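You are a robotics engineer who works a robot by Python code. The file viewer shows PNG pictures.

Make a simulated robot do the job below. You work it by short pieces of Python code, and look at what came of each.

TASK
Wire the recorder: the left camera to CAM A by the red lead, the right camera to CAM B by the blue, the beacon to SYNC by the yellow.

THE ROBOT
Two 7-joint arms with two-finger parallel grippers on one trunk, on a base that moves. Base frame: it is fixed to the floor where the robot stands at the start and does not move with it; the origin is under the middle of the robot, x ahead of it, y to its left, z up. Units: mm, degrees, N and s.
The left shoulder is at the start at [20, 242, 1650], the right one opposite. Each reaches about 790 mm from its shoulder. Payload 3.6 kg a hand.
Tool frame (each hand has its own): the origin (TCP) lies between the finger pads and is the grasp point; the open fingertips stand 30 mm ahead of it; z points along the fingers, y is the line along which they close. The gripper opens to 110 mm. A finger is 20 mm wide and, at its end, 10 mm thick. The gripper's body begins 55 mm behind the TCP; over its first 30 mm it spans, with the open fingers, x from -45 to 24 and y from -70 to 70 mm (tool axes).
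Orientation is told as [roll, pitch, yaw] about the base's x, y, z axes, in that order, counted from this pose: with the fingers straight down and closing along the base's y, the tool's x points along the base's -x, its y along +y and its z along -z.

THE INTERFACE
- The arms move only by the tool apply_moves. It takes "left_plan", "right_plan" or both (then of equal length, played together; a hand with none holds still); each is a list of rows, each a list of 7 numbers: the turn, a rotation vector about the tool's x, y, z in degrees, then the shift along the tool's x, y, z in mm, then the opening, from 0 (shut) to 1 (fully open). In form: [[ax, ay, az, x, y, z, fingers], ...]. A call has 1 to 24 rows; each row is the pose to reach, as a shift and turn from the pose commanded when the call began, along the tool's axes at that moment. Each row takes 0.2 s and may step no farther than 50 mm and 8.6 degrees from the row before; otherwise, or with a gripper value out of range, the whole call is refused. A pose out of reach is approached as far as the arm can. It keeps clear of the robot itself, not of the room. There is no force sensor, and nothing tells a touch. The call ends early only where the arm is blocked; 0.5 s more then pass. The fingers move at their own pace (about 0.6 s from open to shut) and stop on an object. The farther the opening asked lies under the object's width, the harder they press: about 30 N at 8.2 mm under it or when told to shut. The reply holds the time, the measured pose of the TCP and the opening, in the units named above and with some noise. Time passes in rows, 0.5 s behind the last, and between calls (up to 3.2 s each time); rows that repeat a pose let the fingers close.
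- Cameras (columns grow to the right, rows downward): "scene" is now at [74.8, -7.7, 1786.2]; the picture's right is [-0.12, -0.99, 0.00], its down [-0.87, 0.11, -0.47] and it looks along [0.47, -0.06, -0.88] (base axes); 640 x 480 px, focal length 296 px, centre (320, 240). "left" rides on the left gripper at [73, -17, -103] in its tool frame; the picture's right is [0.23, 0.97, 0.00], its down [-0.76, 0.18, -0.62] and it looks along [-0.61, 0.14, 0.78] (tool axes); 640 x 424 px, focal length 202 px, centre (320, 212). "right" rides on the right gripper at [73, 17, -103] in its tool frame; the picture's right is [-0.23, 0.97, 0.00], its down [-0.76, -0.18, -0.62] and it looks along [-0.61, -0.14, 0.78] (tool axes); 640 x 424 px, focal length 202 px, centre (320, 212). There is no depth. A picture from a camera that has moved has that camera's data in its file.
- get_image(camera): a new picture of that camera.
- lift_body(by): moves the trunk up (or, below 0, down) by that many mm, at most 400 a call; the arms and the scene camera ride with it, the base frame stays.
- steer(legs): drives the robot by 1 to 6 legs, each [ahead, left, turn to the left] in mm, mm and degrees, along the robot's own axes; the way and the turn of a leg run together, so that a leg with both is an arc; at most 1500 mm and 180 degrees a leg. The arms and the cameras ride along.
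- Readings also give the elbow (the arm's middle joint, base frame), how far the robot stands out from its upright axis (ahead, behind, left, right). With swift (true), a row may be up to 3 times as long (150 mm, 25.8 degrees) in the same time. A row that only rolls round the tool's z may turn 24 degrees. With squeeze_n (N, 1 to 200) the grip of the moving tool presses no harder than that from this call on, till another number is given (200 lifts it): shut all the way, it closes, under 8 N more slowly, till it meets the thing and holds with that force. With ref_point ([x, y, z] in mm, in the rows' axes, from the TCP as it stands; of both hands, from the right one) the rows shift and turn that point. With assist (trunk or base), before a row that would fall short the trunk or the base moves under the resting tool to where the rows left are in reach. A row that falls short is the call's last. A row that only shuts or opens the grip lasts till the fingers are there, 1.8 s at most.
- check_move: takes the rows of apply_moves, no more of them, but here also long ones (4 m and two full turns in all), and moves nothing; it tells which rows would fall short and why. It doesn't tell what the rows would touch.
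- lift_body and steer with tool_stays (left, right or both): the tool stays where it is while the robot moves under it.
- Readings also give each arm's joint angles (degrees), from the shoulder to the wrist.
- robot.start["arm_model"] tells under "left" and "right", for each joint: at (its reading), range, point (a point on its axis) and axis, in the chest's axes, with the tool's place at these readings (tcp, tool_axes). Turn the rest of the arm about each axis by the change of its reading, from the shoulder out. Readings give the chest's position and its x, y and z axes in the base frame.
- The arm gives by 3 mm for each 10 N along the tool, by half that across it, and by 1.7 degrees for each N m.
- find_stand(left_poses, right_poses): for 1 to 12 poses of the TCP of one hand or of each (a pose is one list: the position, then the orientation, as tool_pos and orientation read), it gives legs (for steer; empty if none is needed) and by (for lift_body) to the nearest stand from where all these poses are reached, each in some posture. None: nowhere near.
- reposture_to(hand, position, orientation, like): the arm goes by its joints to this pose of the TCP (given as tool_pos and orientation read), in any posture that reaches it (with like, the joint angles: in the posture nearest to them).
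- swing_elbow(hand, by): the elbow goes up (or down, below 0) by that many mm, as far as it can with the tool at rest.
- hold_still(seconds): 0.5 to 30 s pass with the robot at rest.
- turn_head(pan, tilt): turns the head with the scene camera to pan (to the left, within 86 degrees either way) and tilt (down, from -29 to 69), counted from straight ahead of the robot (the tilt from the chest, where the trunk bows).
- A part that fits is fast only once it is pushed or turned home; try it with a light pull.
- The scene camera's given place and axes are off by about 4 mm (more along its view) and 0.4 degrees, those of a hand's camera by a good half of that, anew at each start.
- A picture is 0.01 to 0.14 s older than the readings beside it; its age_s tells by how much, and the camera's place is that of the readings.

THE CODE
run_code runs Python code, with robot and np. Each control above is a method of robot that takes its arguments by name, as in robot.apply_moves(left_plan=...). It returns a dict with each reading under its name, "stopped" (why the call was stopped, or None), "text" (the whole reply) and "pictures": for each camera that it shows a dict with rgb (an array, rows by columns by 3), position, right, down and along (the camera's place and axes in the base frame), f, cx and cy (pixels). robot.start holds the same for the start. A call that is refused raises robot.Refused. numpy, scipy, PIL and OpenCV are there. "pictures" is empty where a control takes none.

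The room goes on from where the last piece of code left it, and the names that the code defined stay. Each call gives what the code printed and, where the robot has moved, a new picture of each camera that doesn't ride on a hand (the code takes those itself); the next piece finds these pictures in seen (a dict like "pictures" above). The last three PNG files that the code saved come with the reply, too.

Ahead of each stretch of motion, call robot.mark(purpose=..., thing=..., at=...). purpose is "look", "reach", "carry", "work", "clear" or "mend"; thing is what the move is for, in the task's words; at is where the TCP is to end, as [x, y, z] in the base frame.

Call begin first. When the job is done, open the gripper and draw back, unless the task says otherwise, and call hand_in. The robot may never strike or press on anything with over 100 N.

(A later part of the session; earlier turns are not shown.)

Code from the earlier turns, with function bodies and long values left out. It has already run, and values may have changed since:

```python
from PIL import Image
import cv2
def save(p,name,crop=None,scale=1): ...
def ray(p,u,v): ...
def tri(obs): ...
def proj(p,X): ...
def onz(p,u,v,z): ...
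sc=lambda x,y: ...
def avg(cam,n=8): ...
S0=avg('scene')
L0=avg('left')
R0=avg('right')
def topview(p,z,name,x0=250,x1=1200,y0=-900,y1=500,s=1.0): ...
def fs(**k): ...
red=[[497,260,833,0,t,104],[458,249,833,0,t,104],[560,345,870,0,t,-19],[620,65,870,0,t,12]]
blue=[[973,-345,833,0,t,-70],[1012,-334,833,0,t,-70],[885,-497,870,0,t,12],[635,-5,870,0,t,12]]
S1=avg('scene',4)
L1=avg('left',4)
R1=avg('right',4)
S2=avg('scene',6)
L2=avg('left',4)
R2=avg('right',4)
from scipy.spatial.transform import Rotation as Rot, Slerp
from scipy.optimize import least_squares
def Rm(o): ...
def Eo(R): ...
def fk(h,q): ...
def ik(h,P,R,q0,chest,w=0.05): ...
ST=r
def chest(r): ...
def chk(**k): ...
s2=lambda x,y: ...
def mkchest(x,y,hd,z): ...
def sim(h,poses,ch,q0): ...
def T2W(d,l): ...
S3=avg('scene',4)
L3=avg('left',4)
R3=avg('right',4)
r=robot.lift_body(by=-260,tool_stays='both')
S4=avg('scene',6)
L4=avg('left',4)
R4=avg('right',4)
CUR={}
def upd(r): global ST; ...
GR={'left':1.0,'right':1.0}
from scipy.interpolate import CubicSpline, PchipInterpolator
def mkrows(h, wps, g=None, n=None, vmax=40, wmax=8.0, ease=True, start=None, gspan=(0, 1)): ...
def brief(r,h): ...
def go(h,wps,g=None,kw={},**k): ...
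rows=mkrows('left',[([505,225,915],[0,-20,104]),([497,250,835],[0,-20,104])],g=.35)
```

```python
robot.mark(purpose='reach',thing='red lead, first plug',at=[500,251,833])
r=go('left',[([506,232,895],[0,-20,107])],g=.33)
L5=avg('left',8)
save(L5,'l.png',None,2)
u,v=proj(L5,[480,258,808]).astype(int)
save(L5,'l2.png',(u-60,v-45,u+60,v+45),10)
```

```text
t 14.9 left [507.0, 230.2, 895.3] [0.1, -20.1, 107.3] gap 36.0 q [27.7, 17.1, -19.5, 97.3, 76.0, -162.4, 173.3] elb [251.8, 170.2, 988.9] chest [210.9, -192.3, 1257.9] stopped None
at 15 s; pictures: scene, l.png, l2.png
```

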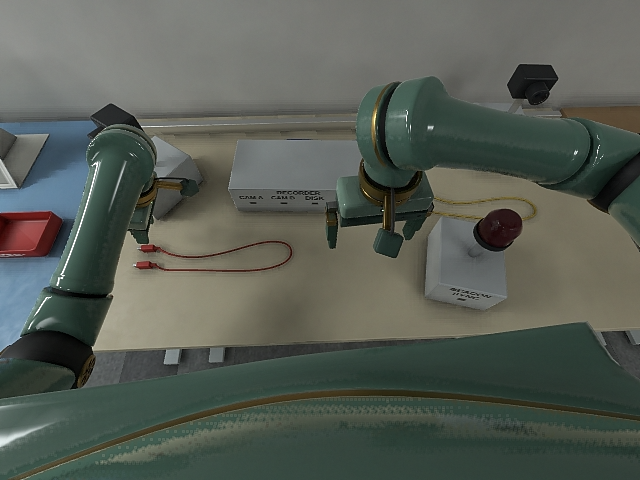

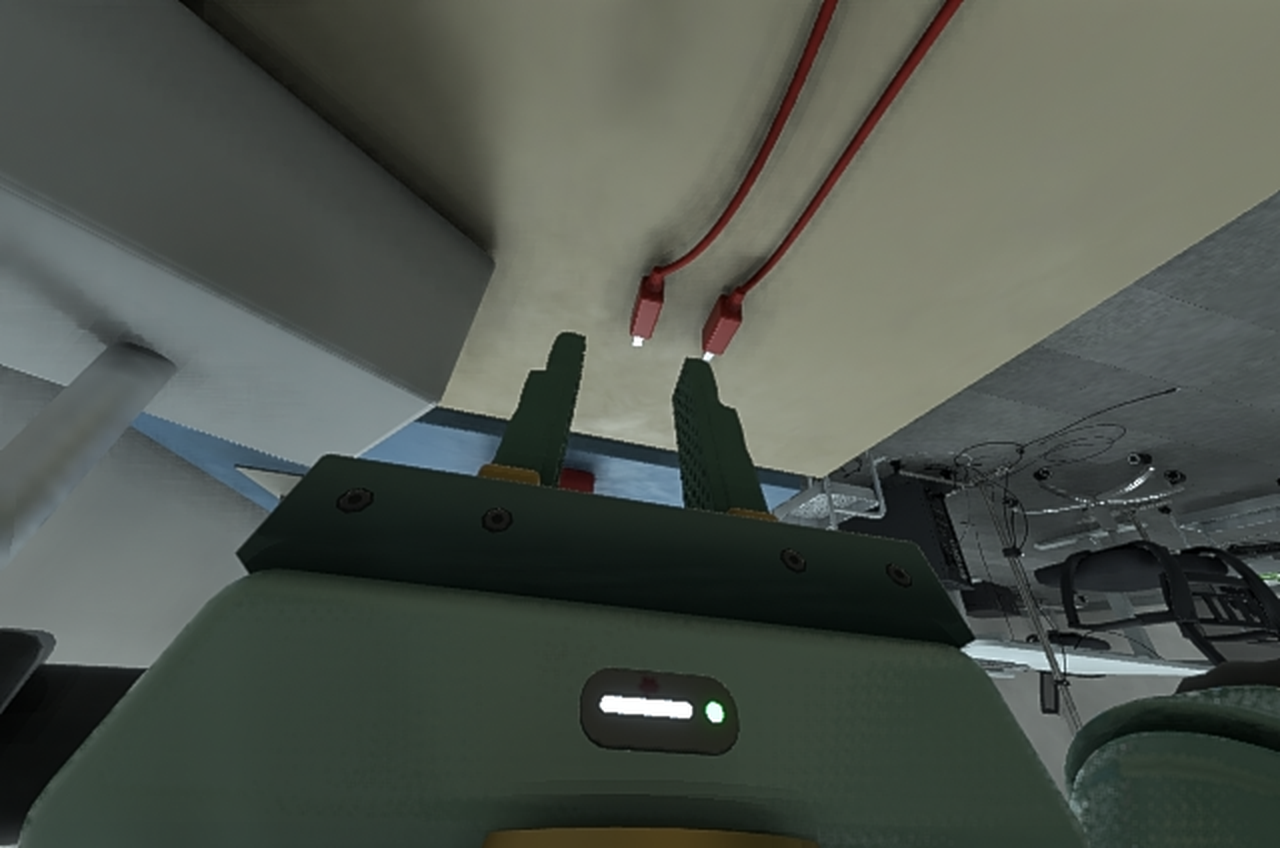

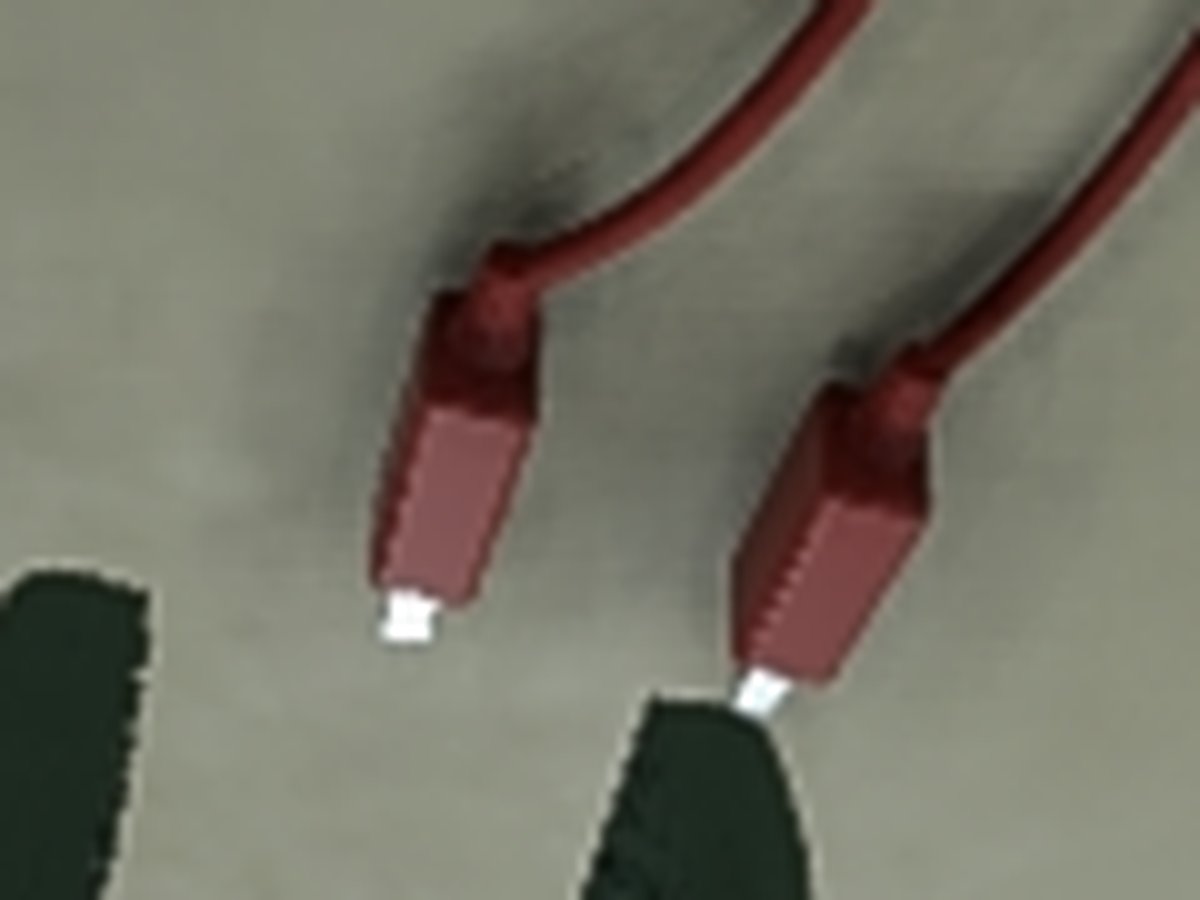

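```python
from scipy.ndimage import map_coordinates, gaussian_filter, binary_dilation
for p in (L0,L1,L2,L3,L4,L5): p['cam']='left'
for p in (R0,R1,R2,R3,R4): p['cam']='right'
for p in (S0,S1,S2,S3,S4): p['cam']='scene'
CAL={'left':np.zeros(6),'right':np.zeros(6),'scene':np.zeros(6)}
def campose(p,cal=None):
    c=CAL[p['cam']] if cal is None else cal
    R=np.array([p['right'],p['down'],p['along']]).T
    U,_,V=np.linalg.svd(R);R=U@V
    return p['position']+R@c[3:],R@Rot.from_rotvec(np.radians(c[:3])).as_matrix()
def prj(p,X,cal=None):
    o,R=campose(p,cal);d=(np.asarray(X,float)-o)@R
    return np.stack([p['cx']+p['f']*d[...,0]/d[...,2],p['cy']+p['f']*d[...,1]/d[...,2]],-1)
def cray(p,u,v):
    o,R=campose(p);d=R@np.array([(u-p['cx'])/p['f'],(v-p['cy'])/p['f'],1]);return o,d/np.linalg.norm(d)
def handmask(p):
    if 'mask' not in p:
        a=gaussian_filter(p['rgbf'],(.7,.7,0))
        m=((a[...,1]-a[...,0])>0.16*a[...,1]+1)&(a[...,1]>a[...,2])
        m=cv2.morphologyEx(m.astype(np.uint8),cv2.MORPH_OPEN,np.ones((3,3)))
        if p['cam']!='scene':
            pts=np.array([[118,277],[162,226],[460,269],[489,320],[548,424],[8,424],[10,400],[112,292]])
            if p['cam']=='right': pts=np.array([[118,326],[156,270],[470,223],[516,277],[632,424],[52,424]])
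            cv2.fillPoly(m,[pts],1)
        p['mask']=binary_dilation(m>0,iterations=3)
    return p['mask']
# box: origin = centre of bottom front edge ; axis x = heading ; spans x in [x0,x1]
def boxcorners(pos,eul,xr,W,zr):
    R=Rot.from_euler('xyz',eul,degrees=True).as_matrix()
    C=np.array([[x,y,z] for x in xr for y in(-W/2,W/2) for z in zr])
    return C@R.T+pos
FACES=[(0,1,3,2),(4,6,7,5),(0,4,5,1),(2,3,7,6),(0,2,6,4),(1,5,7,3)]
def visedges(C,o,mincos=0.06):
    cen=C.mean(0);E={}
    for f in FACES:
        fc=C[list(f)].mean(0);n=fc-cen;n/=np.linalg.norm(n)
        v=o-fc
        if n@v/np.linalg.norm(v)>0:
            for i in range(4):
                e=tuple(sorted((f[i],f[(i+1)%4])));E[e]=E.get(e,0)+1
    return E
def measure(p,A,B,rng=3,step=1.5,trim=1.5,thr=6,usemask=True,chan=None):
    a,b=prj(p,A),prj(p,B);o,R=campose(p)
    if min((A-o)@R[:,2],(B-o)@R[:,2])<15: return np.zeros((0,2))
    Ln=np.linalg.norm(b-a)
    if Ln<2*trim+1: return np.zeros((0,2))
    t=(b-a)/Ln;n=np.array([-t[1],t[0]])
    ss=np.linspace(trim,Ln-trim,int(min(60,max(2,(Ln-2*trim)/step+1))))
    if 'sm' not in p: p['sm']=gaussian_filter(p['rgbf'],(.5,.5,0))
    im=p['sm'] if chan is None else chan
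    H,W=im.shape[:2];ks=np.arange(-rng-1.5,rng+1.51,.25);out=[];M=handmask(p)
    for s in ss:
        c=a+t*s
        if not(5<c[0]<W-5 and 5<c[1]<H-5): continue
        if usemask and M[int(c[1]),int(c[0])]: continue
        pr=0
        for dt in(-.7,0,.7):
            xy=c+t*dt+ks[:,None]*n
            pr=pr+np.stack([map_coordinates(im[...,k],[xy[:,1]-.5,xy[:,0]-.5],order=1,mode='nearest') for k in range(im.shape[2])],-1)/3
        g=np.linalg.norm(pr[4:]-pr[:-4],axis=1);kk=ks[2:-2]
        gw=np.where(abs(kk)<=rng,g*np.exp(-.5*(kk/(1.2*rng))**2),0);i=np.argmax(gw)
        while 0<i<len(g)-1 and max(g[i-1],g[i+1])>g[i]: i+=1 if g[i+1]>g[i-1] else -1
        if g[i]<thr or i<3 or i>len(g)-4: continue
        w=np.clip(g[i-3:i+4]-.6*g[i],0,None);k0=(w*kk[i-3:i+4]).sum()/w.sum()
        out.append(c+n*k0)
    return np.array(out).reshape(-1,2)
def linedist(p,A,B,pts,cal=None):
    a,b=prj(p,np.array([A,B]),cal);t=(b-a)/np.linalg.norm(b-a)
    return (pts-a)@np.array([-t[1],t[0]])
def overlay(p,Cs,box,scale,name=None,pts=None,flip=False,gain=1.0,allE=False):
    box=[int(b) for b in box]
    im=np.array(Image.fromarray(np.clip(p['rgbf']*gain,0,255).astype(np.uint8)).crop(box).resize((int((box[2]-box[0])*scale),int((box[3]-box[1])*scale)),Image.BICUBIC))
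    o,R=campose(p)
    for C in Cs:
        if ((C-o)@R[:,2]).min()<10: continue
        uv=(prj(p,C)-box[:2])*scale
        Es=visedges(C,o) if len(C)==8 else [(i,(i+1)%len(C)) for i in range(len(C))]
        for i,j in Es: cv2.line(im,tuple(np.round(uv[i]*16-8).astype(int)),tuple(np.round(uv[j]*16-8).astype(int)),(0,255,255),1,cv2.LINE_AA,4)
    if pts is not None:
        for q in pts: cv2.circle(im,tuple(np.round((q-box[:2])*scale).astype(int)),2,(255,255,0),-1)
    if flip: im=im[::-1,::-1]
    if name: Image.fromarray(im).save(name)
    return im
u0,v0=u-60,v-45
c5=lambda x,y:np.array([u0+x/10,v0+y/10])
# plug frame: origin centre of body's front face, x toward tip
def plugC(q,d): return boxcorners(q[:3],q[3:6],(-d[0],0),d[1],(-d[2]/2,d[2]/2))
man={0:{1:(425,405),3:(535,420),5:(382,588),7:(475,603),0:(436,292)},1:{1:(825,495),3:(928,515),5:(740,668),7:(830,688),0:(828,382),4:(732,562)}}
def f(x):
    res=[]
    for k in(0,1):
        C=plugC(np.r_[x[3*k:3*k+2],x[6],0,0,x[3*k+2]],x[7:10])
        for i,q in man[k].items(): res+=list(prj(L5,C[i])-c5(*q))
        cen=C.mean(0)
        for P,q in zip((L0,L2,L4),[[(375,255),(302,296),(372,269)],[(357,217),(273,251),(366,222)]][k]): res+=list(prj(P,cen)-np.array(q)/2)
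    return res
s=least_squares(f,[492,275,107,453,262,107,809,26,12,12]);print(s.x,np.abs(s.fun).max());x=s.x
PL=[np.r_[x[3*k:3*k+2],x[6],0,0,x[3*k+2]] for k in(0,1)];PD=x[7:10]
ims=[]
for P in (L0,L2,L4,L5):
    c=prj(P,[478,255,808]);ims.append(overlay(P,[plugC(q,PD) for q in PL],(int(c[0])-35,int(c[1])-28,int(c[0])+35,int(c[1])+28),9))
Image.fromarray(np.vstack([np.hstack(ims[:2]),np.hstack(ims[2:])])).save('o.png')
```

```text
[490.91 273.23 109.19 454.6  262.11 107.67 814.47  24.58   9.98  14.93] 1.6229306756457902
at 15 s; pictures: o.png
```

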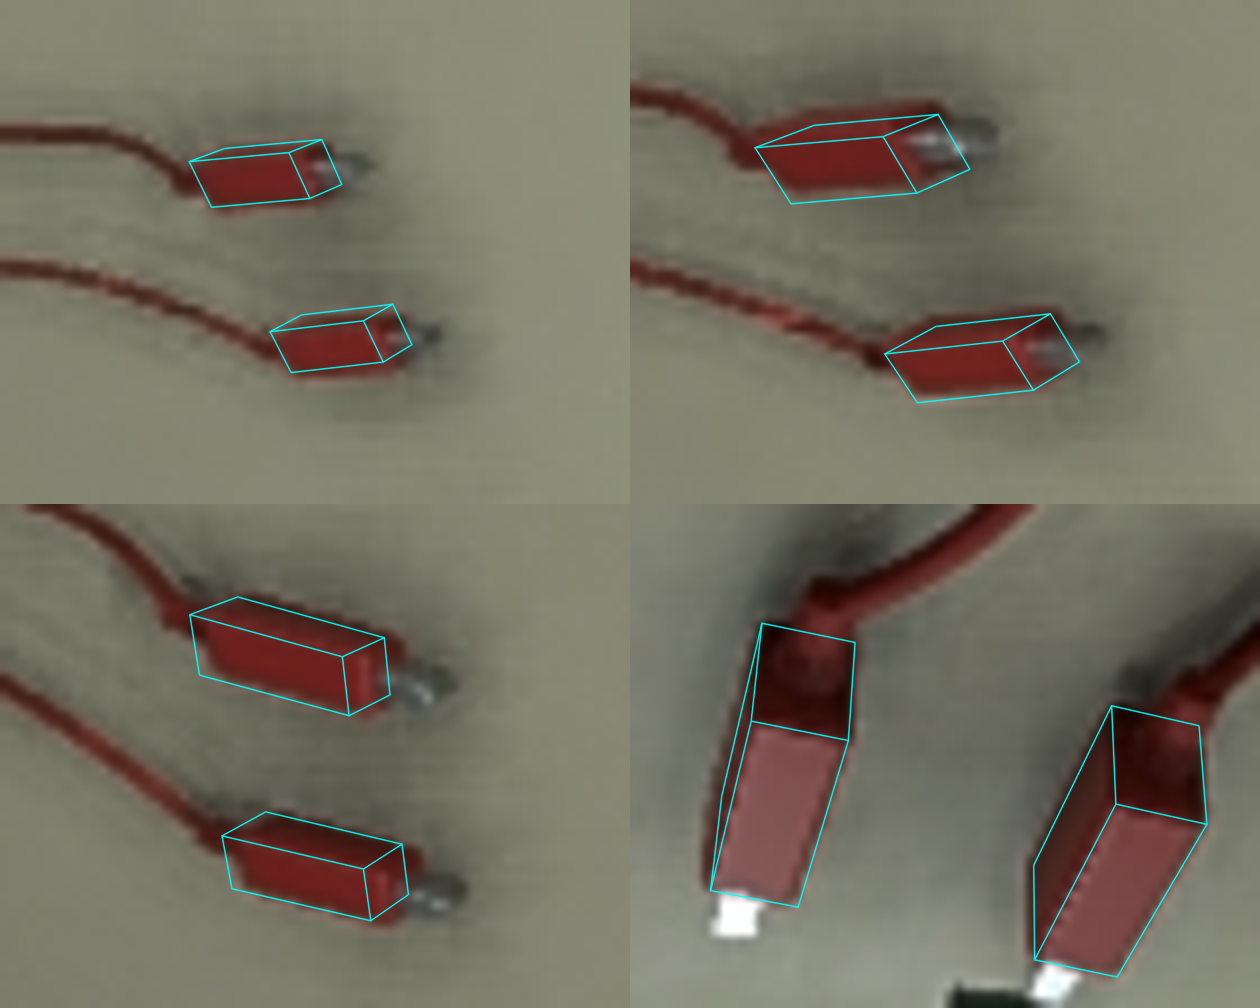

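```python
L4b=L4
ims=[]
def zoom(P,X,w,h,s,gain=1,interp=Image.BICUBIC):
    c=prj(P,X);b=(int(c[0])-w//2,int(c[1])-h//2,int(c[0])+w//2,int(c[1])+h//2)
    return np.array(Image.fromarray(np.clip(P['rgbf']*gain,0,255).astype(np.uint8)).crop(b).resize((w*s,h*s),interp))
for k in (0,1):
    ims.append(np.hstack([zoom(P,PL[k][:3],26,22,14,1.4) for P in (L2,L3,L4,R2)]))
    ims.append(np.hstack([zoom(P,PL[k][:3],26,22,14,g,Image.NEAREST) for P,g in ((L2,1.4),(L5,1),(L4,1.4),(S4,1.2))]))
Image.fromarray(np.vstack(ims)).save('o.png')
save(R4,'r.png',(230,205,360,255),10)
save(L4,'l.png',(0,130,70,175),14)
```

```text
at 15 s; pictures: o.png, r.png, l.png
```

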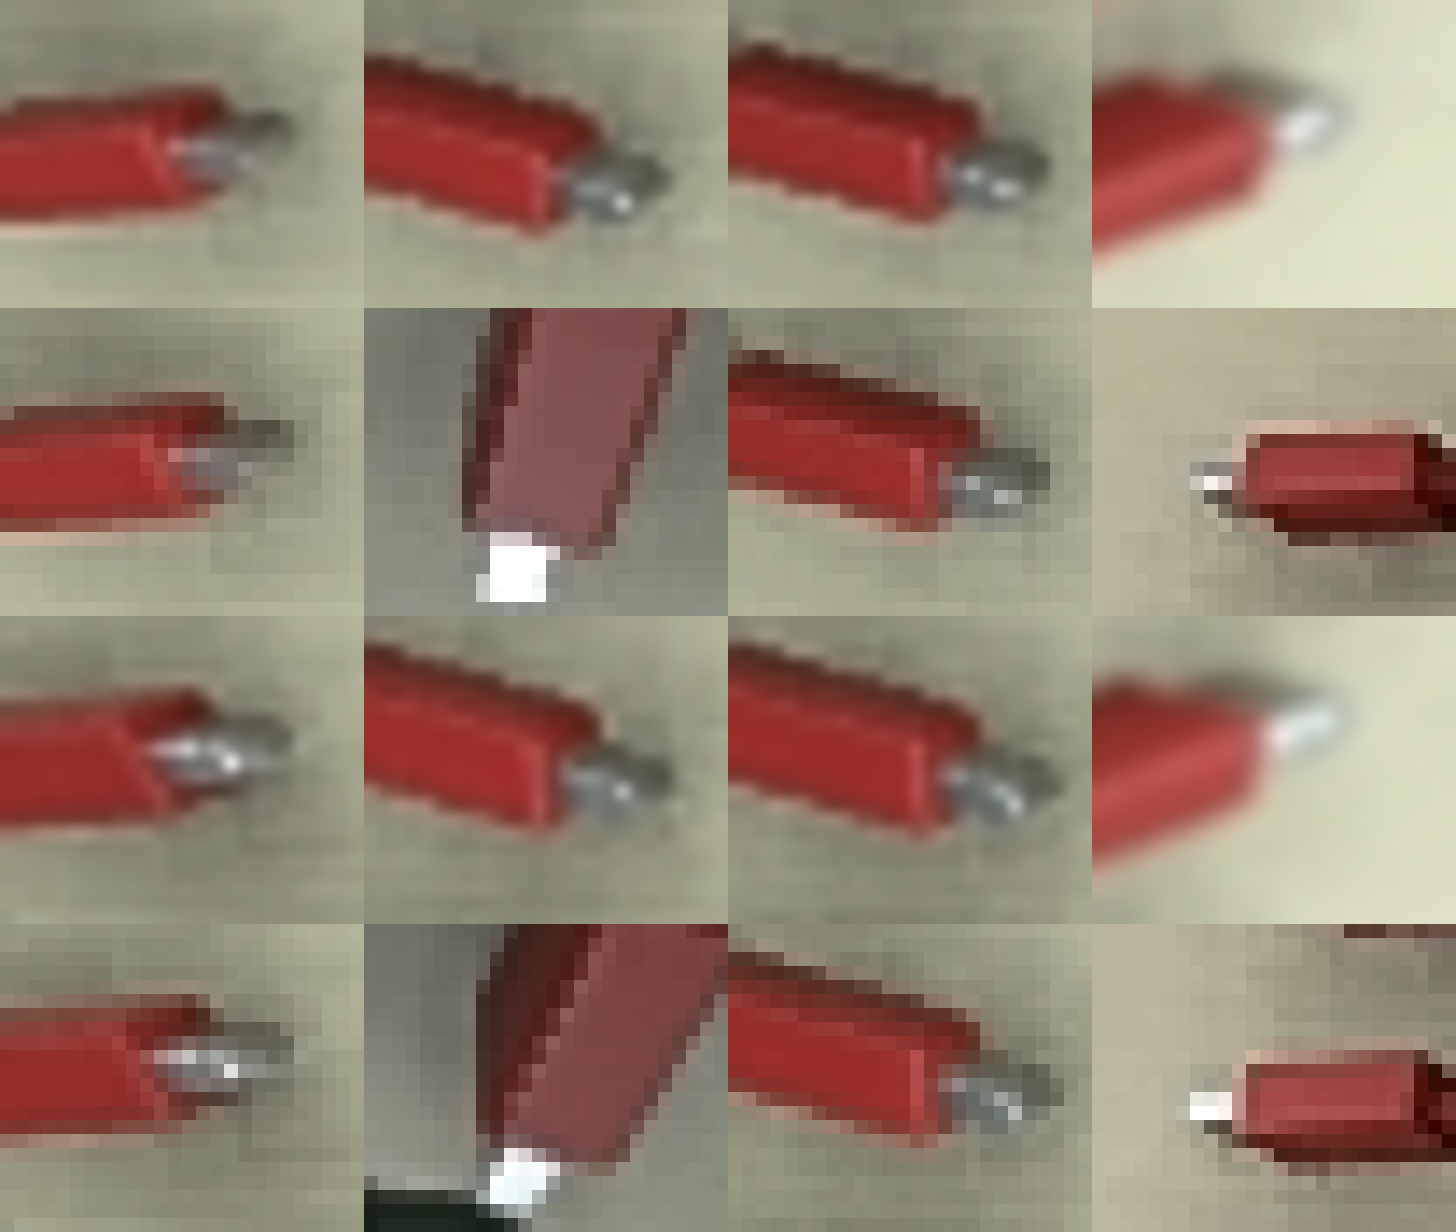

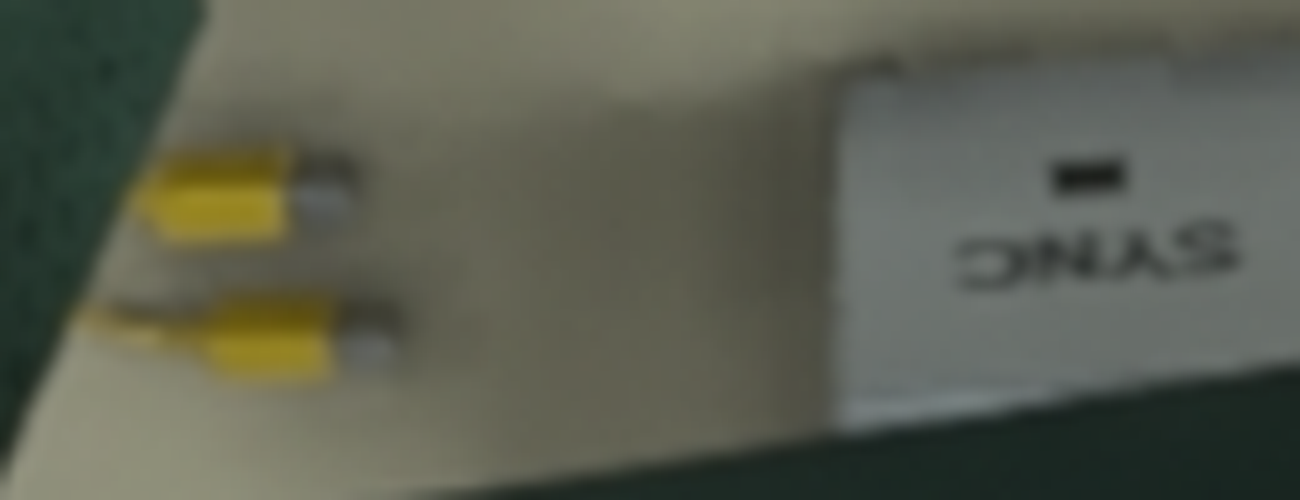

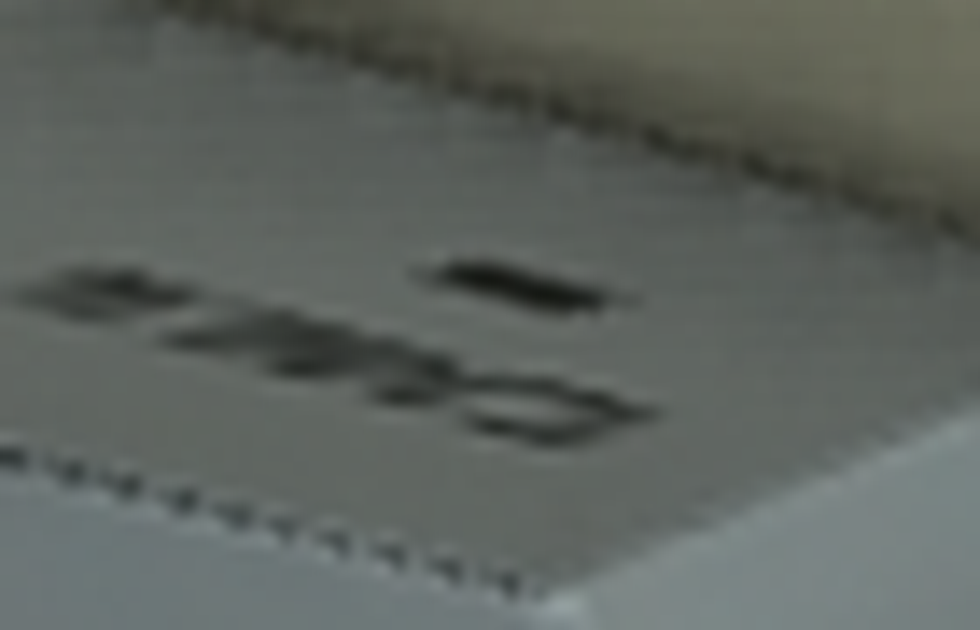

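```python
# devices: params x,y (centre of front face), yaw, depth, width, height ; common table z
ZT=805.
DEV={'rec':np.array([668,-36,12.5,140,300,82.]),'lc':np.array([592,337,-18,140,120,76.]),'be':np.array([522,-400,1,140,120,76.]),'rc':np.array([912,-490,11,140,120,76.])}
def devC(d,zt=None):
    zt=ZT if zt is None else zt
    return boxcorners(np.array([d[0],d[1],zt]),[0,0,d[2]],(0,d[3]),d[4],(0,d[5]))
ims=[]
for P in (L4,L5,R4,S4):
    ims.append(overlay(P,[devC(d) for d in DEV.values()],(0,0,640,424),1.25,gain=1.3))
Image.fromarray(np.vstack([np.hstack(ims[:2]),np.hstack(ims[2:])])).save('o.png')
```

```text
at 15 s; pictures: o.png
```

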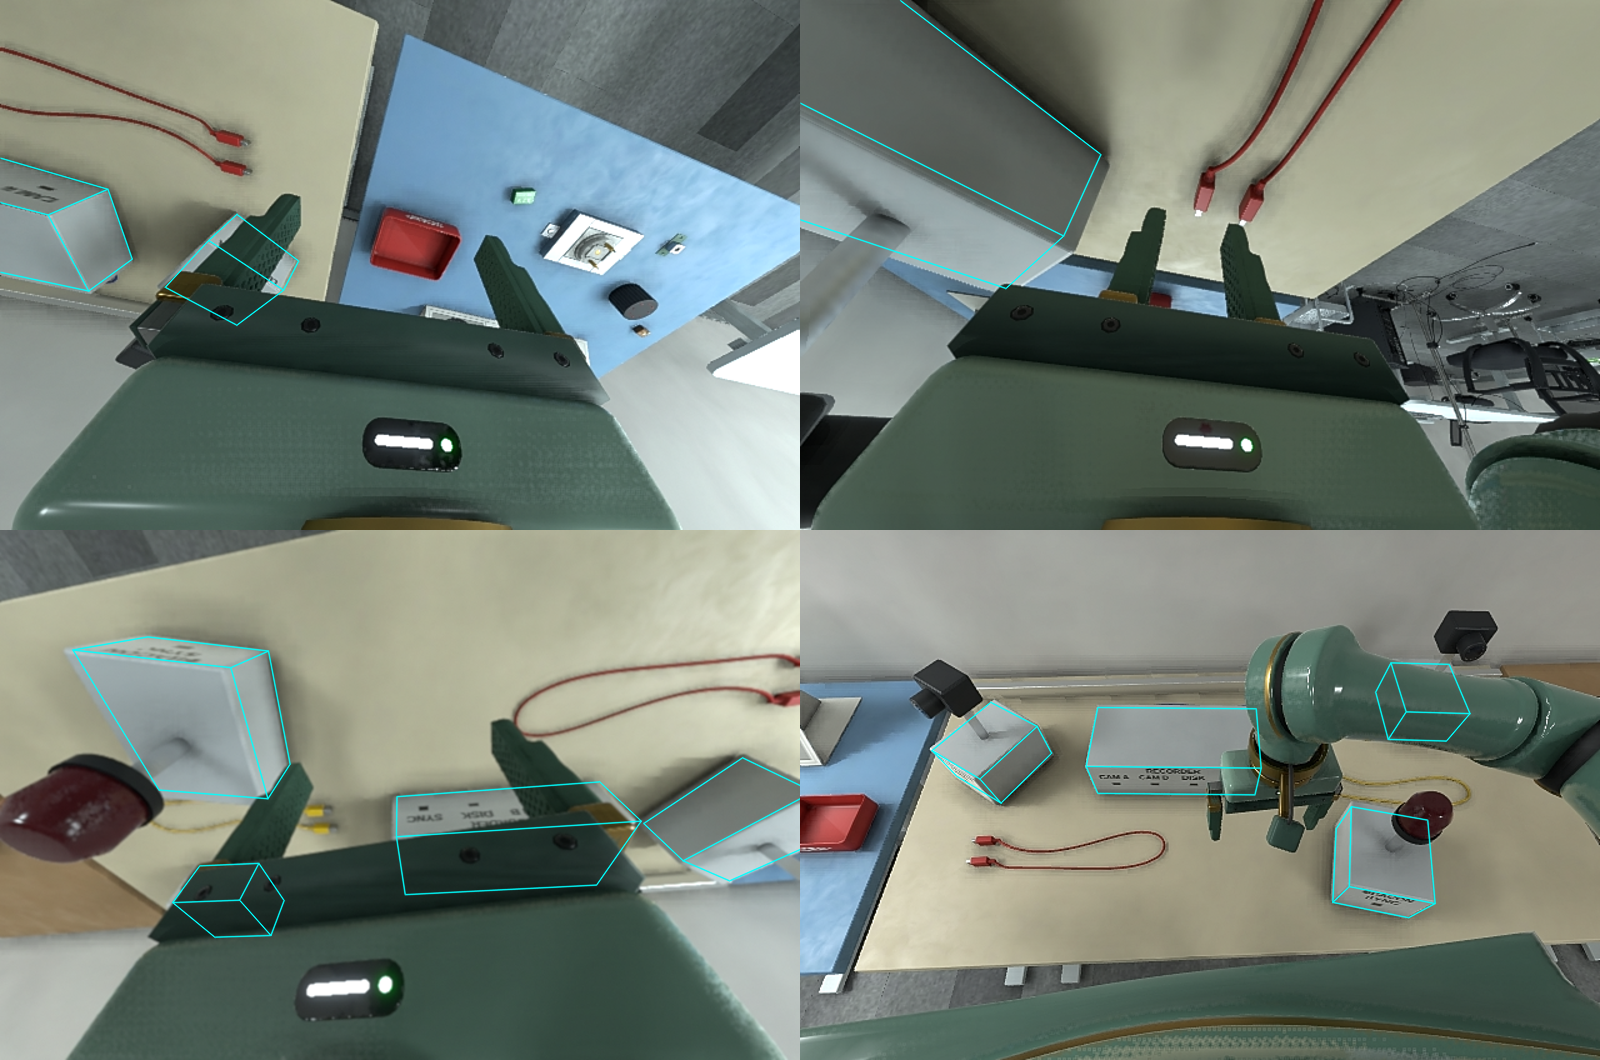

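```python
from scipy.sparse import lil_matrix
DEV['lc']=np.array([589,336,-18,140,120,82.]);DEV['be']=np.array([522,-400,1,140,120,82.]);DEV['rc'][5]=82
PICS={'S0':S0,'S2':S2,'S3':S3,'S4':S4,'L0':L0,'L2':L2,'L3':L3,'L4':L4,'L5':L5,'R0':R0,'R2':R2,'R3':R3,'R4':R4}
def campose(p,cal=None):
    c=CAL[p['cam']]+p.get('jit',0) if cal is None else cal
    if 'Rg' not in p:
        R=np.array([p['right'],p['down'],p['along']]).T
        U,_,V=np.linalg.svd(R);p['Rg']=U@V
    R=p['Rg']
    return p['position']+R@c[3:],R@cv2.Rodrigues(np.radians(c[:3]))[0]
# parameter store
PAR={'zt':np.array([805.]),'H':np.array([82.]),'small':np.array([140.,120]),'big':np.array([140.,300]),'pdC':np.array([25,10.5,15.5])}
for k,d in DEV.items(): PAR[k]=d[:3].copy()
PAR['r0']=PL[0][[0,1,5]].copy();PAR['r1']=PL[1][[0,1,5]].copy()
PRI={'zt':(805,20),'H':(82,10),'small':([140,120],5),'big':([140,300],5),'pdC':([25,10.5,15.5],3)}
def objC(name,par):
    q=par[name]
    if name in DEV:
        D,W=par['big' if name=='rec' else 'small']
        return boxcorners(np.array([q[0],q[1],par['zt'][0]]),[0,0,q[2]],(0,D),W,(0,par['H'][0]))
    d=par['pdA' if name[0]=='y' else 'pdC']
    return boxcorners(np.array([q[0],q[1],par['zt'][0]]),[0,0,q[2]],(-d[0],0),d[1],(0,d[2]))
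def occluded(p,X,skip):
    o,R=campose(p)
    for k in DEV:
        if k==skip: continue
        C=objC(k,PAR);A=np.array([C[4]-C[0],C[2]-C[0],C[1]-C[0]]).T;Ai=np.linalg.inv(A)
        a=Ai@(o-C[0]);b=Ai@(X-C[0]);d=b-a+1e-12
        t0=np.minimum((-.02-a)/d,(1.02-a)/d).max();t1=np.maximum((-.02-a)/d,(1.02-a)/d).min()
        if t0<t1 and t0<1 and t1>0: return True
    return False
def collect(use,rng):
    M=[]
    for pn,objs in use.items():
        p=PICS[pn];o,R=campose(p)
        for ob in objs:
            C=objC(ob,PAR)
            for (i,j),cnt in visedges(C,o).items():
                A,B=C[i],C[j]
                za,zb=(A-o)@R[:,2],(B-o)@R[:,2]
                if max(za,zb)<40: continue
                ta,tb=0.,1.
                if za<40: ta=(40-za)/(zb-za)
                if zb<40: tb=(40-za)/(zb-za)
                A2,B2=A+(B-A)*ta,A+(B-A)*tb
                if ob in DEV:
                    if occluded(p,(A2+B2)/2,ob): continue
                    pts=measure(p,A2,B2,rng=rng,trim=4,thr=7,step=2)
                    w=1 if cnt==1 else .5
                    if i%2==0 and j%2==0: w=.6
                else:
                    if cnt>1 and p['cam']!='left': continue
                    pts=measure(p,A2,B2,rng=min(rng,1.5),trim=1.5,thr=10);w=1 if cnt==1 else .5
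                if len(pts)>=2: M.append((pn,ob,i,j,ta,tb,pts,w/np.sqrt(max(1,len(pts)/8))))
    return M
JS=np.array([.04,.04,.04,.25,.25,.25])
def bundle(M,free,cams=('left','right','scene'),fs=.4,verbose=True,extra=None):
    pns=sorted({m[0] for m in M})
    blocks=[('par',k,len(PAR[k])) for k in free]+[('cal',c,6) for c in cams]+[('jit',n,6) for n in pns]
    x0=np.concatenate([PAR[k] if t=='par' else CAL[k] if t=='cal' else PICS[k].get('jit',np.zeros(6)) for t,k,n in blocks])
    def unpack(x):
        i=0
        for t,k,n in blocks:
            v=x[i:i+n].copy();i+=n
            if t=='par': PAR[k]=v
            elif t=='cal': CAL[k]=v
            else: PICS[k]['jit']=v
    def f(x,det=False):
        unpack(x);Cs={ob:objC(ob,PAR) for ob in {m[1] for m in M}};cp={n:campose(PICS[n]) for n in pns};res=[];raw=[]
        for pn,ob,i,j,ta,tb,pts,w in M:
            C=Cs[ob];o,R=cp[pn];p=PICS[pn]
            n=np.cross((C[i]-o)@R,(C[j]-o)@R);n=n/np.hypot(n[0],n[1])
            d=(pts[:,0]-p['cx'])*n[0]+(pts[:,1]-p['cy'])*n[1]+p['f']*n[2]
            raw.append(d)
            res.append(w*np.sign(d)*np.sqrt(np.log1p((d/fs)**2))*fs/.3)
        if det: return raw
        for t,k,n in blocks:
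            if t=='par' and k in PRI: res.append((PAR[k]-PRI[k][0])/PRI[k][1])
            if t=='cal': res.append(CAL[k]/(np.array([.4]*3+[4,4,6]) if k=='scene' else np.array([.25]*3+[2,2,3])))
            if t=='jit': res.append(PICS[k]['jit']/JS)
        if extra: res.append(extra())
        return np.concatenate(res)
    s=least_squares(f,x0,max_nfev=15,x_scale='jac');raw=f(s.x,True)
    cov=np.linalg.pinv(s.jac.T@s.jac);sd=np.sqrt(np.diag(cov));i=0
    if verbose:
        for t,k,n in blocks:
            if t!='jit' or verbose>1: print(k,s.x[i:i+n],'+-',sd[i:i+n])
            i+=n
        print({pn:round(float(np.median(np.abs(np.concatenate([d for d,m in zip(raw,M) if m[0]==pn])))),2) for pn in pns})
    return raw
USE={n:['rec','lc','be','rc'] for n in ('S0','S2','S3')}
USE['S4']=['rec','lc','be'];USE['R4']=['rec','lc','be']
for n in('L0','L2','L3','L4'): USE[n]=['rec','lc']
USE['L5']=['lc'];USE['R0']=['lc','rec','be'];USE['R2']=['lc'];USE['R3']=['rec','lc','be']
import time;t0=time.time()
fr=['zt','H','small','big','rec','lc','be','rc']
for rng in (5,3):
    M=collect(USE,rng);bundle(M,fr,fs=rng/4,verbose=rng==3);print(time.time()-t0)
ims=[]
for n in ('L4','L5','R4','S4'):
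    P=PICS[n];ims.append(overlay(P,[objC(d,PAR) for d in DEV],(0,0,640,424),1.25,gain=1.3,pts=np.vstack([m[6] for m in M if m[0]==n])))
Image.fromarray(np.vstack([np.hstack(ims[:2]),np.hstack(ims[2:])])).save('o.png')
```

```text
50.446706771850586
zt [806.17] +- [1.47]
H [81.95] +- [0.16]
small [147.2  118.27] +- [0.2  0.18]
big [146.59 300.16] +- [0.27 0.4 ]
rec [667.25 -38.1   12.74] +- [0.94 0.73 0.12]
lc [586.28 333.27 -20.72] +- [0.43 0.37 0.13]
be [ 521.57 -399.27    0.65] +- [1.58 1.06 0.14]
rc [ 909.58 -493.14   11.17] +- [1.86 1.44 0.26]
left [ 0.09 -0.03 -0.08  2.62 -2.3  -3.29] +- [0.07 0.08 0.09 0.62 1.18 1.08]
right [ 0.32  0.19 -0.1   2.17  2.09 -0.37] +- [0.06 0.07 0.09 0.87 1.34 1.36]
scene [-0.07  0.1  -0.12  1.77 -0.92 -0.09] +- [0.06 0.07 0.1  1.22 1.44 1.58]
{'L0': 0.31, 'L2': 0.29, 'L3': 0.18, 'L4': 0.2, 'L5': 0.16, 'R0': 0.25, 'R2': 0.25, 'R3': 0.31, 'R4': 0.28, 'S0': 0.25, 'S2': 0.21, 'S3': 0.25, 'S4': 0.26}
78.99280881881714
at 15 s; pictures: o.png
```

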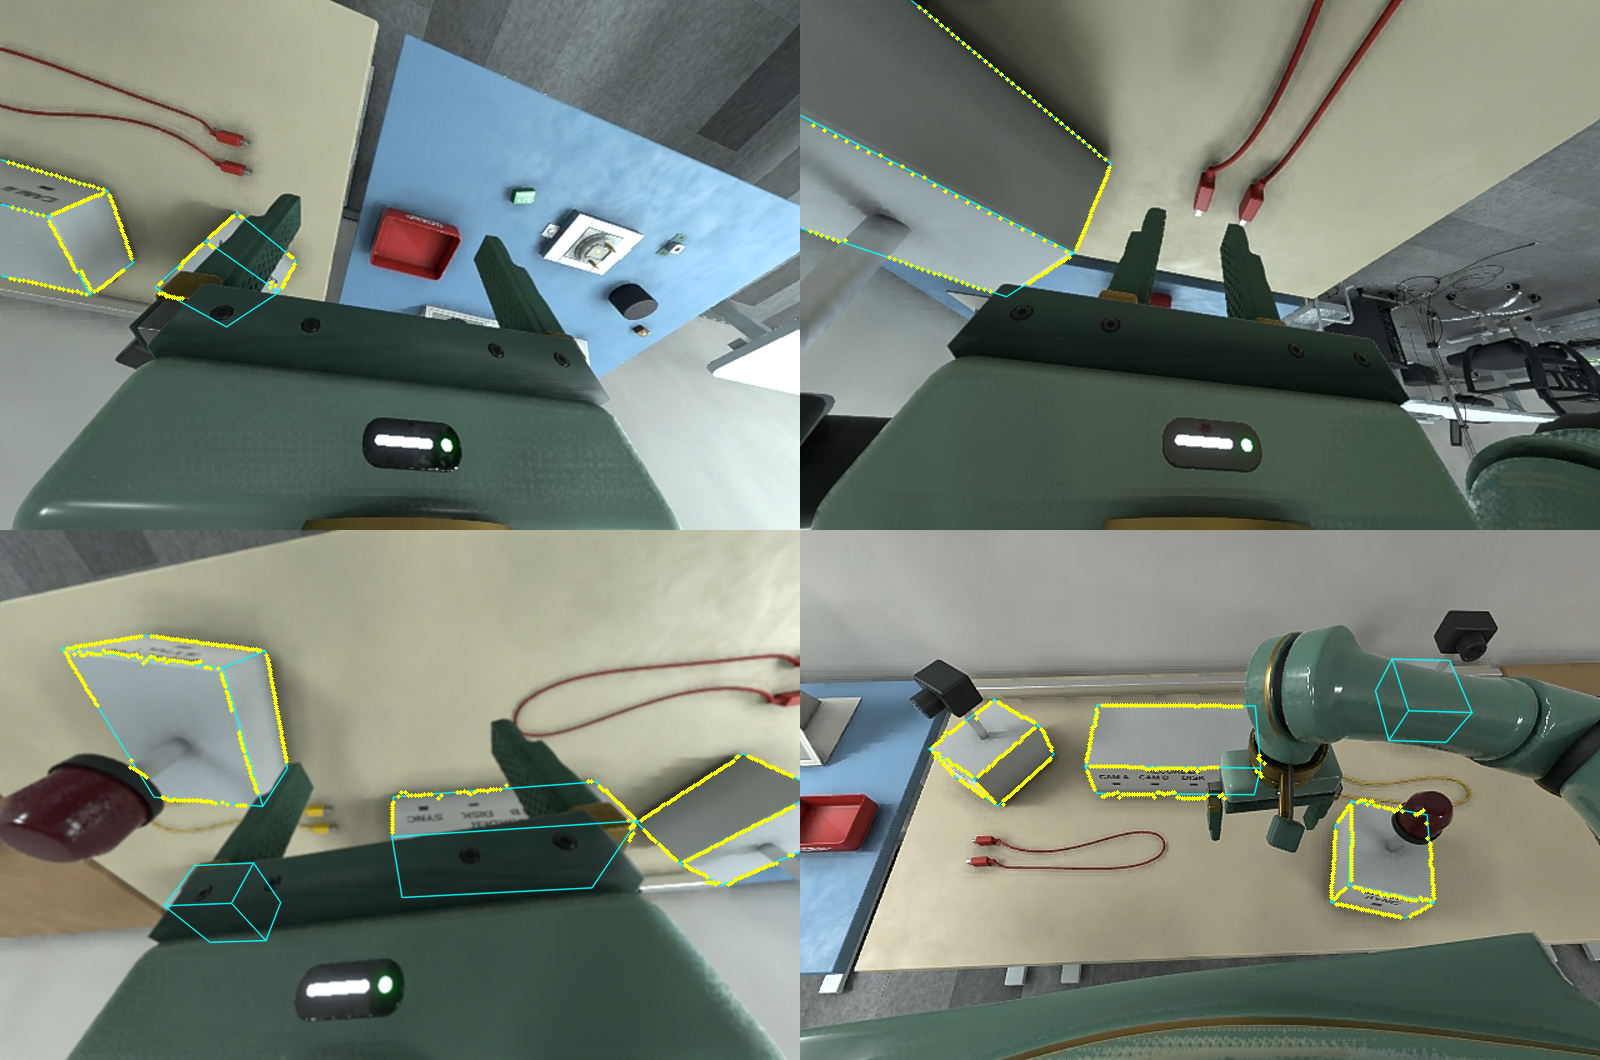

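```python
import os; print(os.cpu_count())
def fitstatic(names,use,free,rngs=(2.5,1.5)):
    for rng in rngs:
        M=[]
        for pn in use:
            p=PICS[pn];o,R=campose(p)
            for ob in names:
                C=objC(ob,PAR)
                for (i,j),cnt in visedges(C,o).items():
                    pts=measure(p,C[i],C[j],rng=rng,trim=1.5,thr=10,step=1)
                    if len(pts)>=2: M.append((p,ob,i,j,pts,(1 if cnt==1 else .6)/np.sqrt(max(1,len(pts)/6))))
        x0=np.concatenate([PAR[k] for k in free])
        def f(x):
            i=0
            for k in free: PAR[k]=x[i:i+len(PAR[k])].copy();i+=len(PAR[k])
            Cs={ob:objC(ob,PAR) for ob in names}
            return np.concatenate([w*linedist(p,Cs[ob][i],Cs[ob][j],pts) for p,ob,i,j,pts,w in M])
        s=least_squares(f,x0,loss='cauchy',f_scale=.3,max_nfev=20);f(s.x)
    print({k:PAR[k] for k in free},np.median(abs(s.fun)))
fitstatic(['r0','r1'],['L2','L3','L4','L5'],['r0','r1','pdC'],(2.5,2,1.5))
def tipC(q,z,L,w,h): return boxcorners(np.array([q[0],q[1],z]),[0,0,q[2]],(0,L),w,(-h/2,h/2))
rows=[]
for k in('r0','r1'):
  for (w,h) in ((3.5,10),(9,3.5)):
    zc=PAR['zt'][0]+PAR['pdC'][2]/2;ims=[]
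    for P in (L2,L4,L5,R2):
        c=prj(P,np.r_[PAR[k][:2],zc]).astype(int)
        ims.append(overlay(P,[objC(k,PAR),tipC(PAR[k],zc,7,w,h)],(c[0]-14,c[1]-11,c[0]+14,c[1]+11),13,gain=1.3))
    rows.append(np.hstack(ims))
Image.fromarray(np.vstack(rows)).save('o.png')
```

```text
2
{'r0': array([488.8 , 274.21, 108.38]), 'r1': array([450.43, 262.28, 108.16]), 'pdC': array([28.09, 12.64,  9.54])} 0.27856180532043257
at 15 s; pictures: o.png
```

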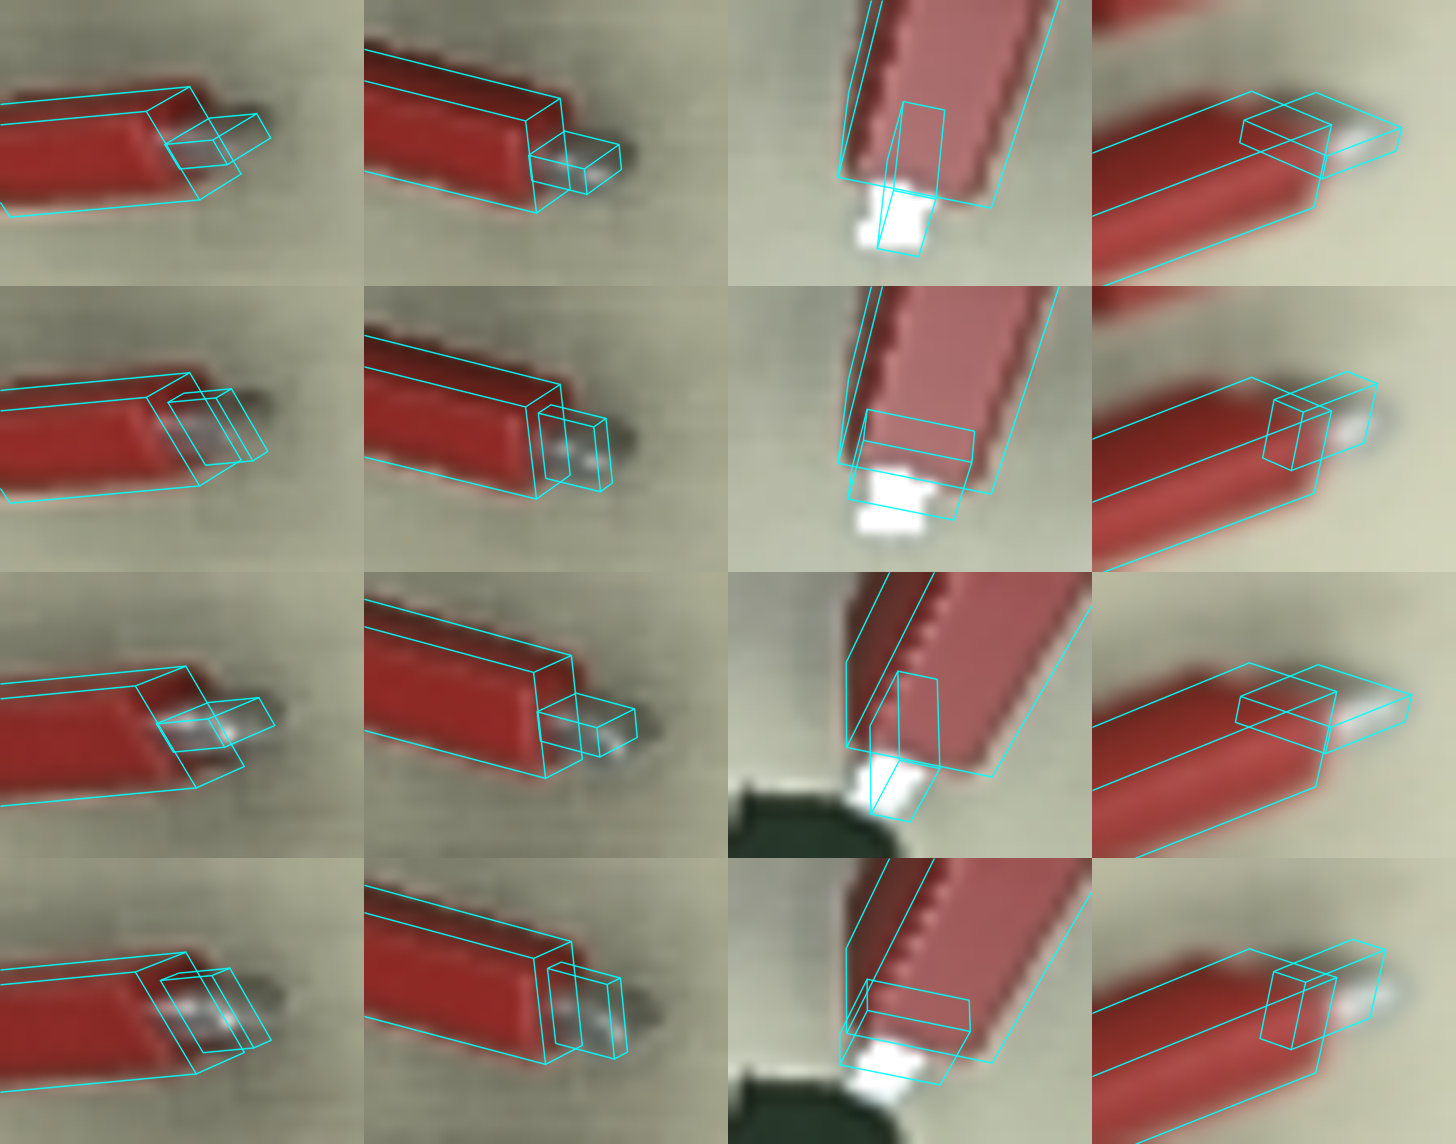

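```python
from scipy.special import ndtr
from scipy.spatial import ConvexHull
def polycov(uv,U,V,sig):
    a=0
    for i in range(len(uv)): a+=uv[i-1,0]*uv[i,1]-uv[i,0]*uv[i-1,1]
    s=1 if a>0 else -1;c=1
    for i in range(len(uv)):
        t=uv[i]-uv[i-1];L=np.hypot(*t)+1e-9
        c=c*ndtr(s*(t[0]*(V-uv[i-1,1])-t[1]*(U-uv[i-1,0]))/L/sig)
    return c
def softrender(p,boxes,U,V,sig,SS=None):
    # boxes front-to-back ; returns face layers and remaining transparency
    o,R=campose(p);T=np.ones_like(U);lay=[]
    for C in boxes:
        uv=prj(p,C);cen=C.mean(0);fl=[]
        for f in FACES:
            fc=C[list(f)].mean(0)
            fl.append(polycov(uv[list(f)],U,V,sig) if (fc-cen)@(o-fc)>0 else None)
        hull=cv2.convexHull(uv.astype(np.float32),returnPoints=False)[:,0]
        sil=polycov(uv[hull],U,V,sig);tot=sum(x for x in fl if x is not None)+1e-6
        for x in fl:
            if x is not None: lay.append(T*sil*x/tot)
        T=T*(1-sil)
    return lay,T
def plugboxes(pos,eul,d,o):
    # d: L,W,H, tipL,tipW,tipH, bootL,bootD
    body=boxcorners(pos,eul,(-d[0],0),d[1],(-d[2]/2,d[2]/2))
    tip=boxcorners(pos,eul,(0,d[3]),d[4],(-d[5]/2,d[5]/2))
    boot=boxcorners(pos,eul,(-d[0]-d[6],-d[0]),d[7],(-d[7]/2,d[7]/2))
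    ax=Rot.from_euler('xyz',eul,degrees=True).as_matrix()[:,0];s=(o-pos)@ax
    return [tip,body,boot] if s>0 else [boot,body,tip] if s<-d[0] else [body,tip,boot]
PSF={'left':(.6,.75),'right':(.01,1.05),'scene':(.6,.75)}
class Patch:
    def __init__(s,p,boxes,margin=3,usemask=True,SS=3,extra=None):
        s.p=p;uv=np.vstack([prj(p,C) for C in boxes])
        x0,y0=np.floor(uv.min(0)-margin-4).astype(int);x1,y1=np.ceil(uv.max(0)+margin+4).astype(int)
        H,W=p['rgbf'].shape[:2];x0,y0=max(x0,0),max(y0,0);x1,y1=min(x1,W),min(y1,H)
        s.box=(x0,y0,x1,y1);pre,s.sig=PSF[p['cam']];s.SS=SS
        s.I=gaussian_filter(p['rgbf'],(pre,pre,0))[y0:y1,x0:x1]
        s.U,s.V=np.meshgrid(x0+(np.arange((x1-x0)*SS)+.5)/SS,y0+(np.arange((y1-y0)*SS)+.5)/SS)
        lay,T=s.render(boxes)
        s.m=binary_dilation(T<.5,iterations=margin)
        if usemask:
            a=gaussian_filter(p['rgbf'],(.5,.5,0))[y0:y1,x0:x1]
            hm=((a[...,1]-a[...,0])>0.16*a[...,1]+1)&(a[...,1]>a[...,2])
            hm=cv2.morphologyEx(hm.astype(np.uint8),cv2.MORPH_OPEN,np.ones((2,2)))>0
            s.m&=~binary_dilation(hm,iterations=2)
        if extra is not None: s.m&=extra[y0:y1,x0:x1]
        yy,xx=np.mgrid[0:y1-y0,0:x1-x0];s.x=(xx-xx.mean())/15;s.y=(yy-yy.mean())/15
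    def dn(s,a):
        a=cv2.resize(a.astype(np.float64),(a.shape[1]//s.SS,a.shape[0]//s.SS),interpolation=cv2.INTER_AREA)
        return cv2.GaussianBlur(a,(7,7),np.sqrt(s.sig**2-.1))
    def render(s,boxes):
        lay,T=softrender(s.p,boxes,s.U,s.V,.15);return [s.dn(l) for l in lay],s.dn(T)
    def res(s,boxes,img=False):
        lay,T=s.render(boxes)
        A=np.stack(lay+[T,T*s.x,T*s.y,T*s.x**2,T*s.y**2,T*s.x*s.y],-1);Am=A[s.m];b=s.I[s.m]
        mu=b.mean(0);lam=np.r_[np.full(len(lay),.01),np.full(6,.01)]
        c=np.linalg.solve(Am.T@Am+np.diag(lam),Am.T@(b-mu))
        if img: return np.clip(A@c+mu,0,255)
        r=Am@c+mu-b;lum=r.mean(1,keepdims=True)
        return (r-lum*.5).ravel()
def lm(f,x0,steps,it=8,fs=8):
    x=np.array(x0,float);steps=np.array(steps,float);lam=1e-3
    cost=lambda r:np.log1p((r/fs)**2).sum()
    r=f(x)
    for k in range(it):
        J=np.stack([(f(x+np.eye(len(x))[i]*steps[i])-r) for i in range(len(x))],1)
        w=1/(1+(r/fs)**2);H=J.T@(J*w[:,None]);g=J.T@(w*r);ok=False
        for _ in range(5):
            d=-np.linalg.solve(H+lam*np.diag(np.diag(H))+1e-9*np.eye(len(x)),g);rn=f(x+d*steps)
            if cost(rn)<cost(r): x=x+d*steps;r=rn;lam/=3;ok=True;break
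            lam*=8
        if not ok or np.abs(d).max()<.2: break
    f(x)
    return x,r,steps*np.sqrt(np.diag(np.linalg.pinv(H)))*np.sqrt(np.mean(w*r*r))*2
dC=np.array([26,11,15.5,8,4,10,8,6.])
x0=np.r_[489.5,274,108.4,451,262,108.2,813.5,dC[:6]]
def bx(x,k,p): return plugboxes(np.r_[x[3*k:3*k+2],x[6]],[0,0,x[3*k+2]],np.r_[x[7:13],8,6],campose(p)[0])
t0=time.time()
for rep in range(2):
    PT=[(k,Patch(P,bx(x0,k,P))) for k in(0,1) for P in (L2,L4,L5,R2)]
    x0,rr,sd=lm(lambda x:np.concatenate([pt.res(bx(x,k,pt.p)) for k,pt in PT]),x0,[.05,.05,.2]*2+[.05]*7,it=6)
    print(x0,rr.std(),time.time()-t0)
print(sd)
def tile(ims,ncol):
    h=max(i.shape[0] for i in ims);w=max(i.shape[1] for i in ims);nr=-(-len(ims)//ncol);o=np.zeros((h*nr,w*ncol,3),np.uint8)
    for k,i in enumerate(ims): o[k//ncol*h:k//ncol*h+i.shape[0],k%ncol*w:k%ncol*w+i.shape[1]]=i
    return o
Image.fromarray(tile([overlay(pt.p,bx(x0,k,pt.p),pt.box,7,gain=1.3) for k,pt in PT],4)).save('o.png')
def face(p,name,l0,l1,h0,h1,s,off=0):
    q=PAR[name];a=np.radians(q[2]);lat=np.array([-np.sin(a),np.cos(a),0]);n=np.array([np.cos(a),np.sin(a),0])
    Lg,Hg=np.meshgrid(np.arange(l1,l0,-1/s),np.arange(h1,h0,-1/s))
    X=np.r_[q[:2],PAR['zt'][0]]+n*off+Lg[...,None]*lat+Hg[...,None]*np.array([0,0,1]);uv=prj(p,X)
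    im=cv2.remap(p['rgbf'].astype(np.float32),(uv[...,0]-.5).astype(np.float32),(uv[...,1]-.5).astype(np.float32),cv2.INTER_CUBIC)
    im=np.clip(im*150/np.percentile(im,70),0,255).astype(np.uint8);g=10 if s>=4 else 20
    for h in range(int(np.ceil(h0/g))*g,int(h1)+1,g): r=int((h1-h)*s);cv2.line(im,(0,r),(8,r),(255,255,0));cv2.putText(im,str(h),(9,r+4),0,.35,(255,255,0))
    for l in range(int(np.ceil(l0/g))*g,int(l1)+1,g): c=int((l1-l)*s);cv2.line(im,(c,0),(c,8),(255,255,0));cv2.putText(im,str(l),(c-8,18),0,.35,(255,255,0))
    return im
Image.fromarray(np.vstack([face(P,'rec',-160,160,-5,85,4) for P in (S4,L4,R4)])).save('f.png')
```

```text
[489.14 274.46 107.42 450.54 262.82 108.54 810.92  26.45  10.16  11.53
   6.32   4.19  11.97] 5.446104685094211 26.212464809417725
[489.16 273.88 107.08 450.79 262.35 108.03 809.12  25.73  10.57  13.6
   7.54   3.82  13.02] 4.700011725759406 50.56918430328369
[0.04 0.06 0.13 0.04 0.06 0.12 0.05 0.06 0.05 0.1  0.13 0.09 0.2 ]
at 15 s; pictures: o.png, f.png
```

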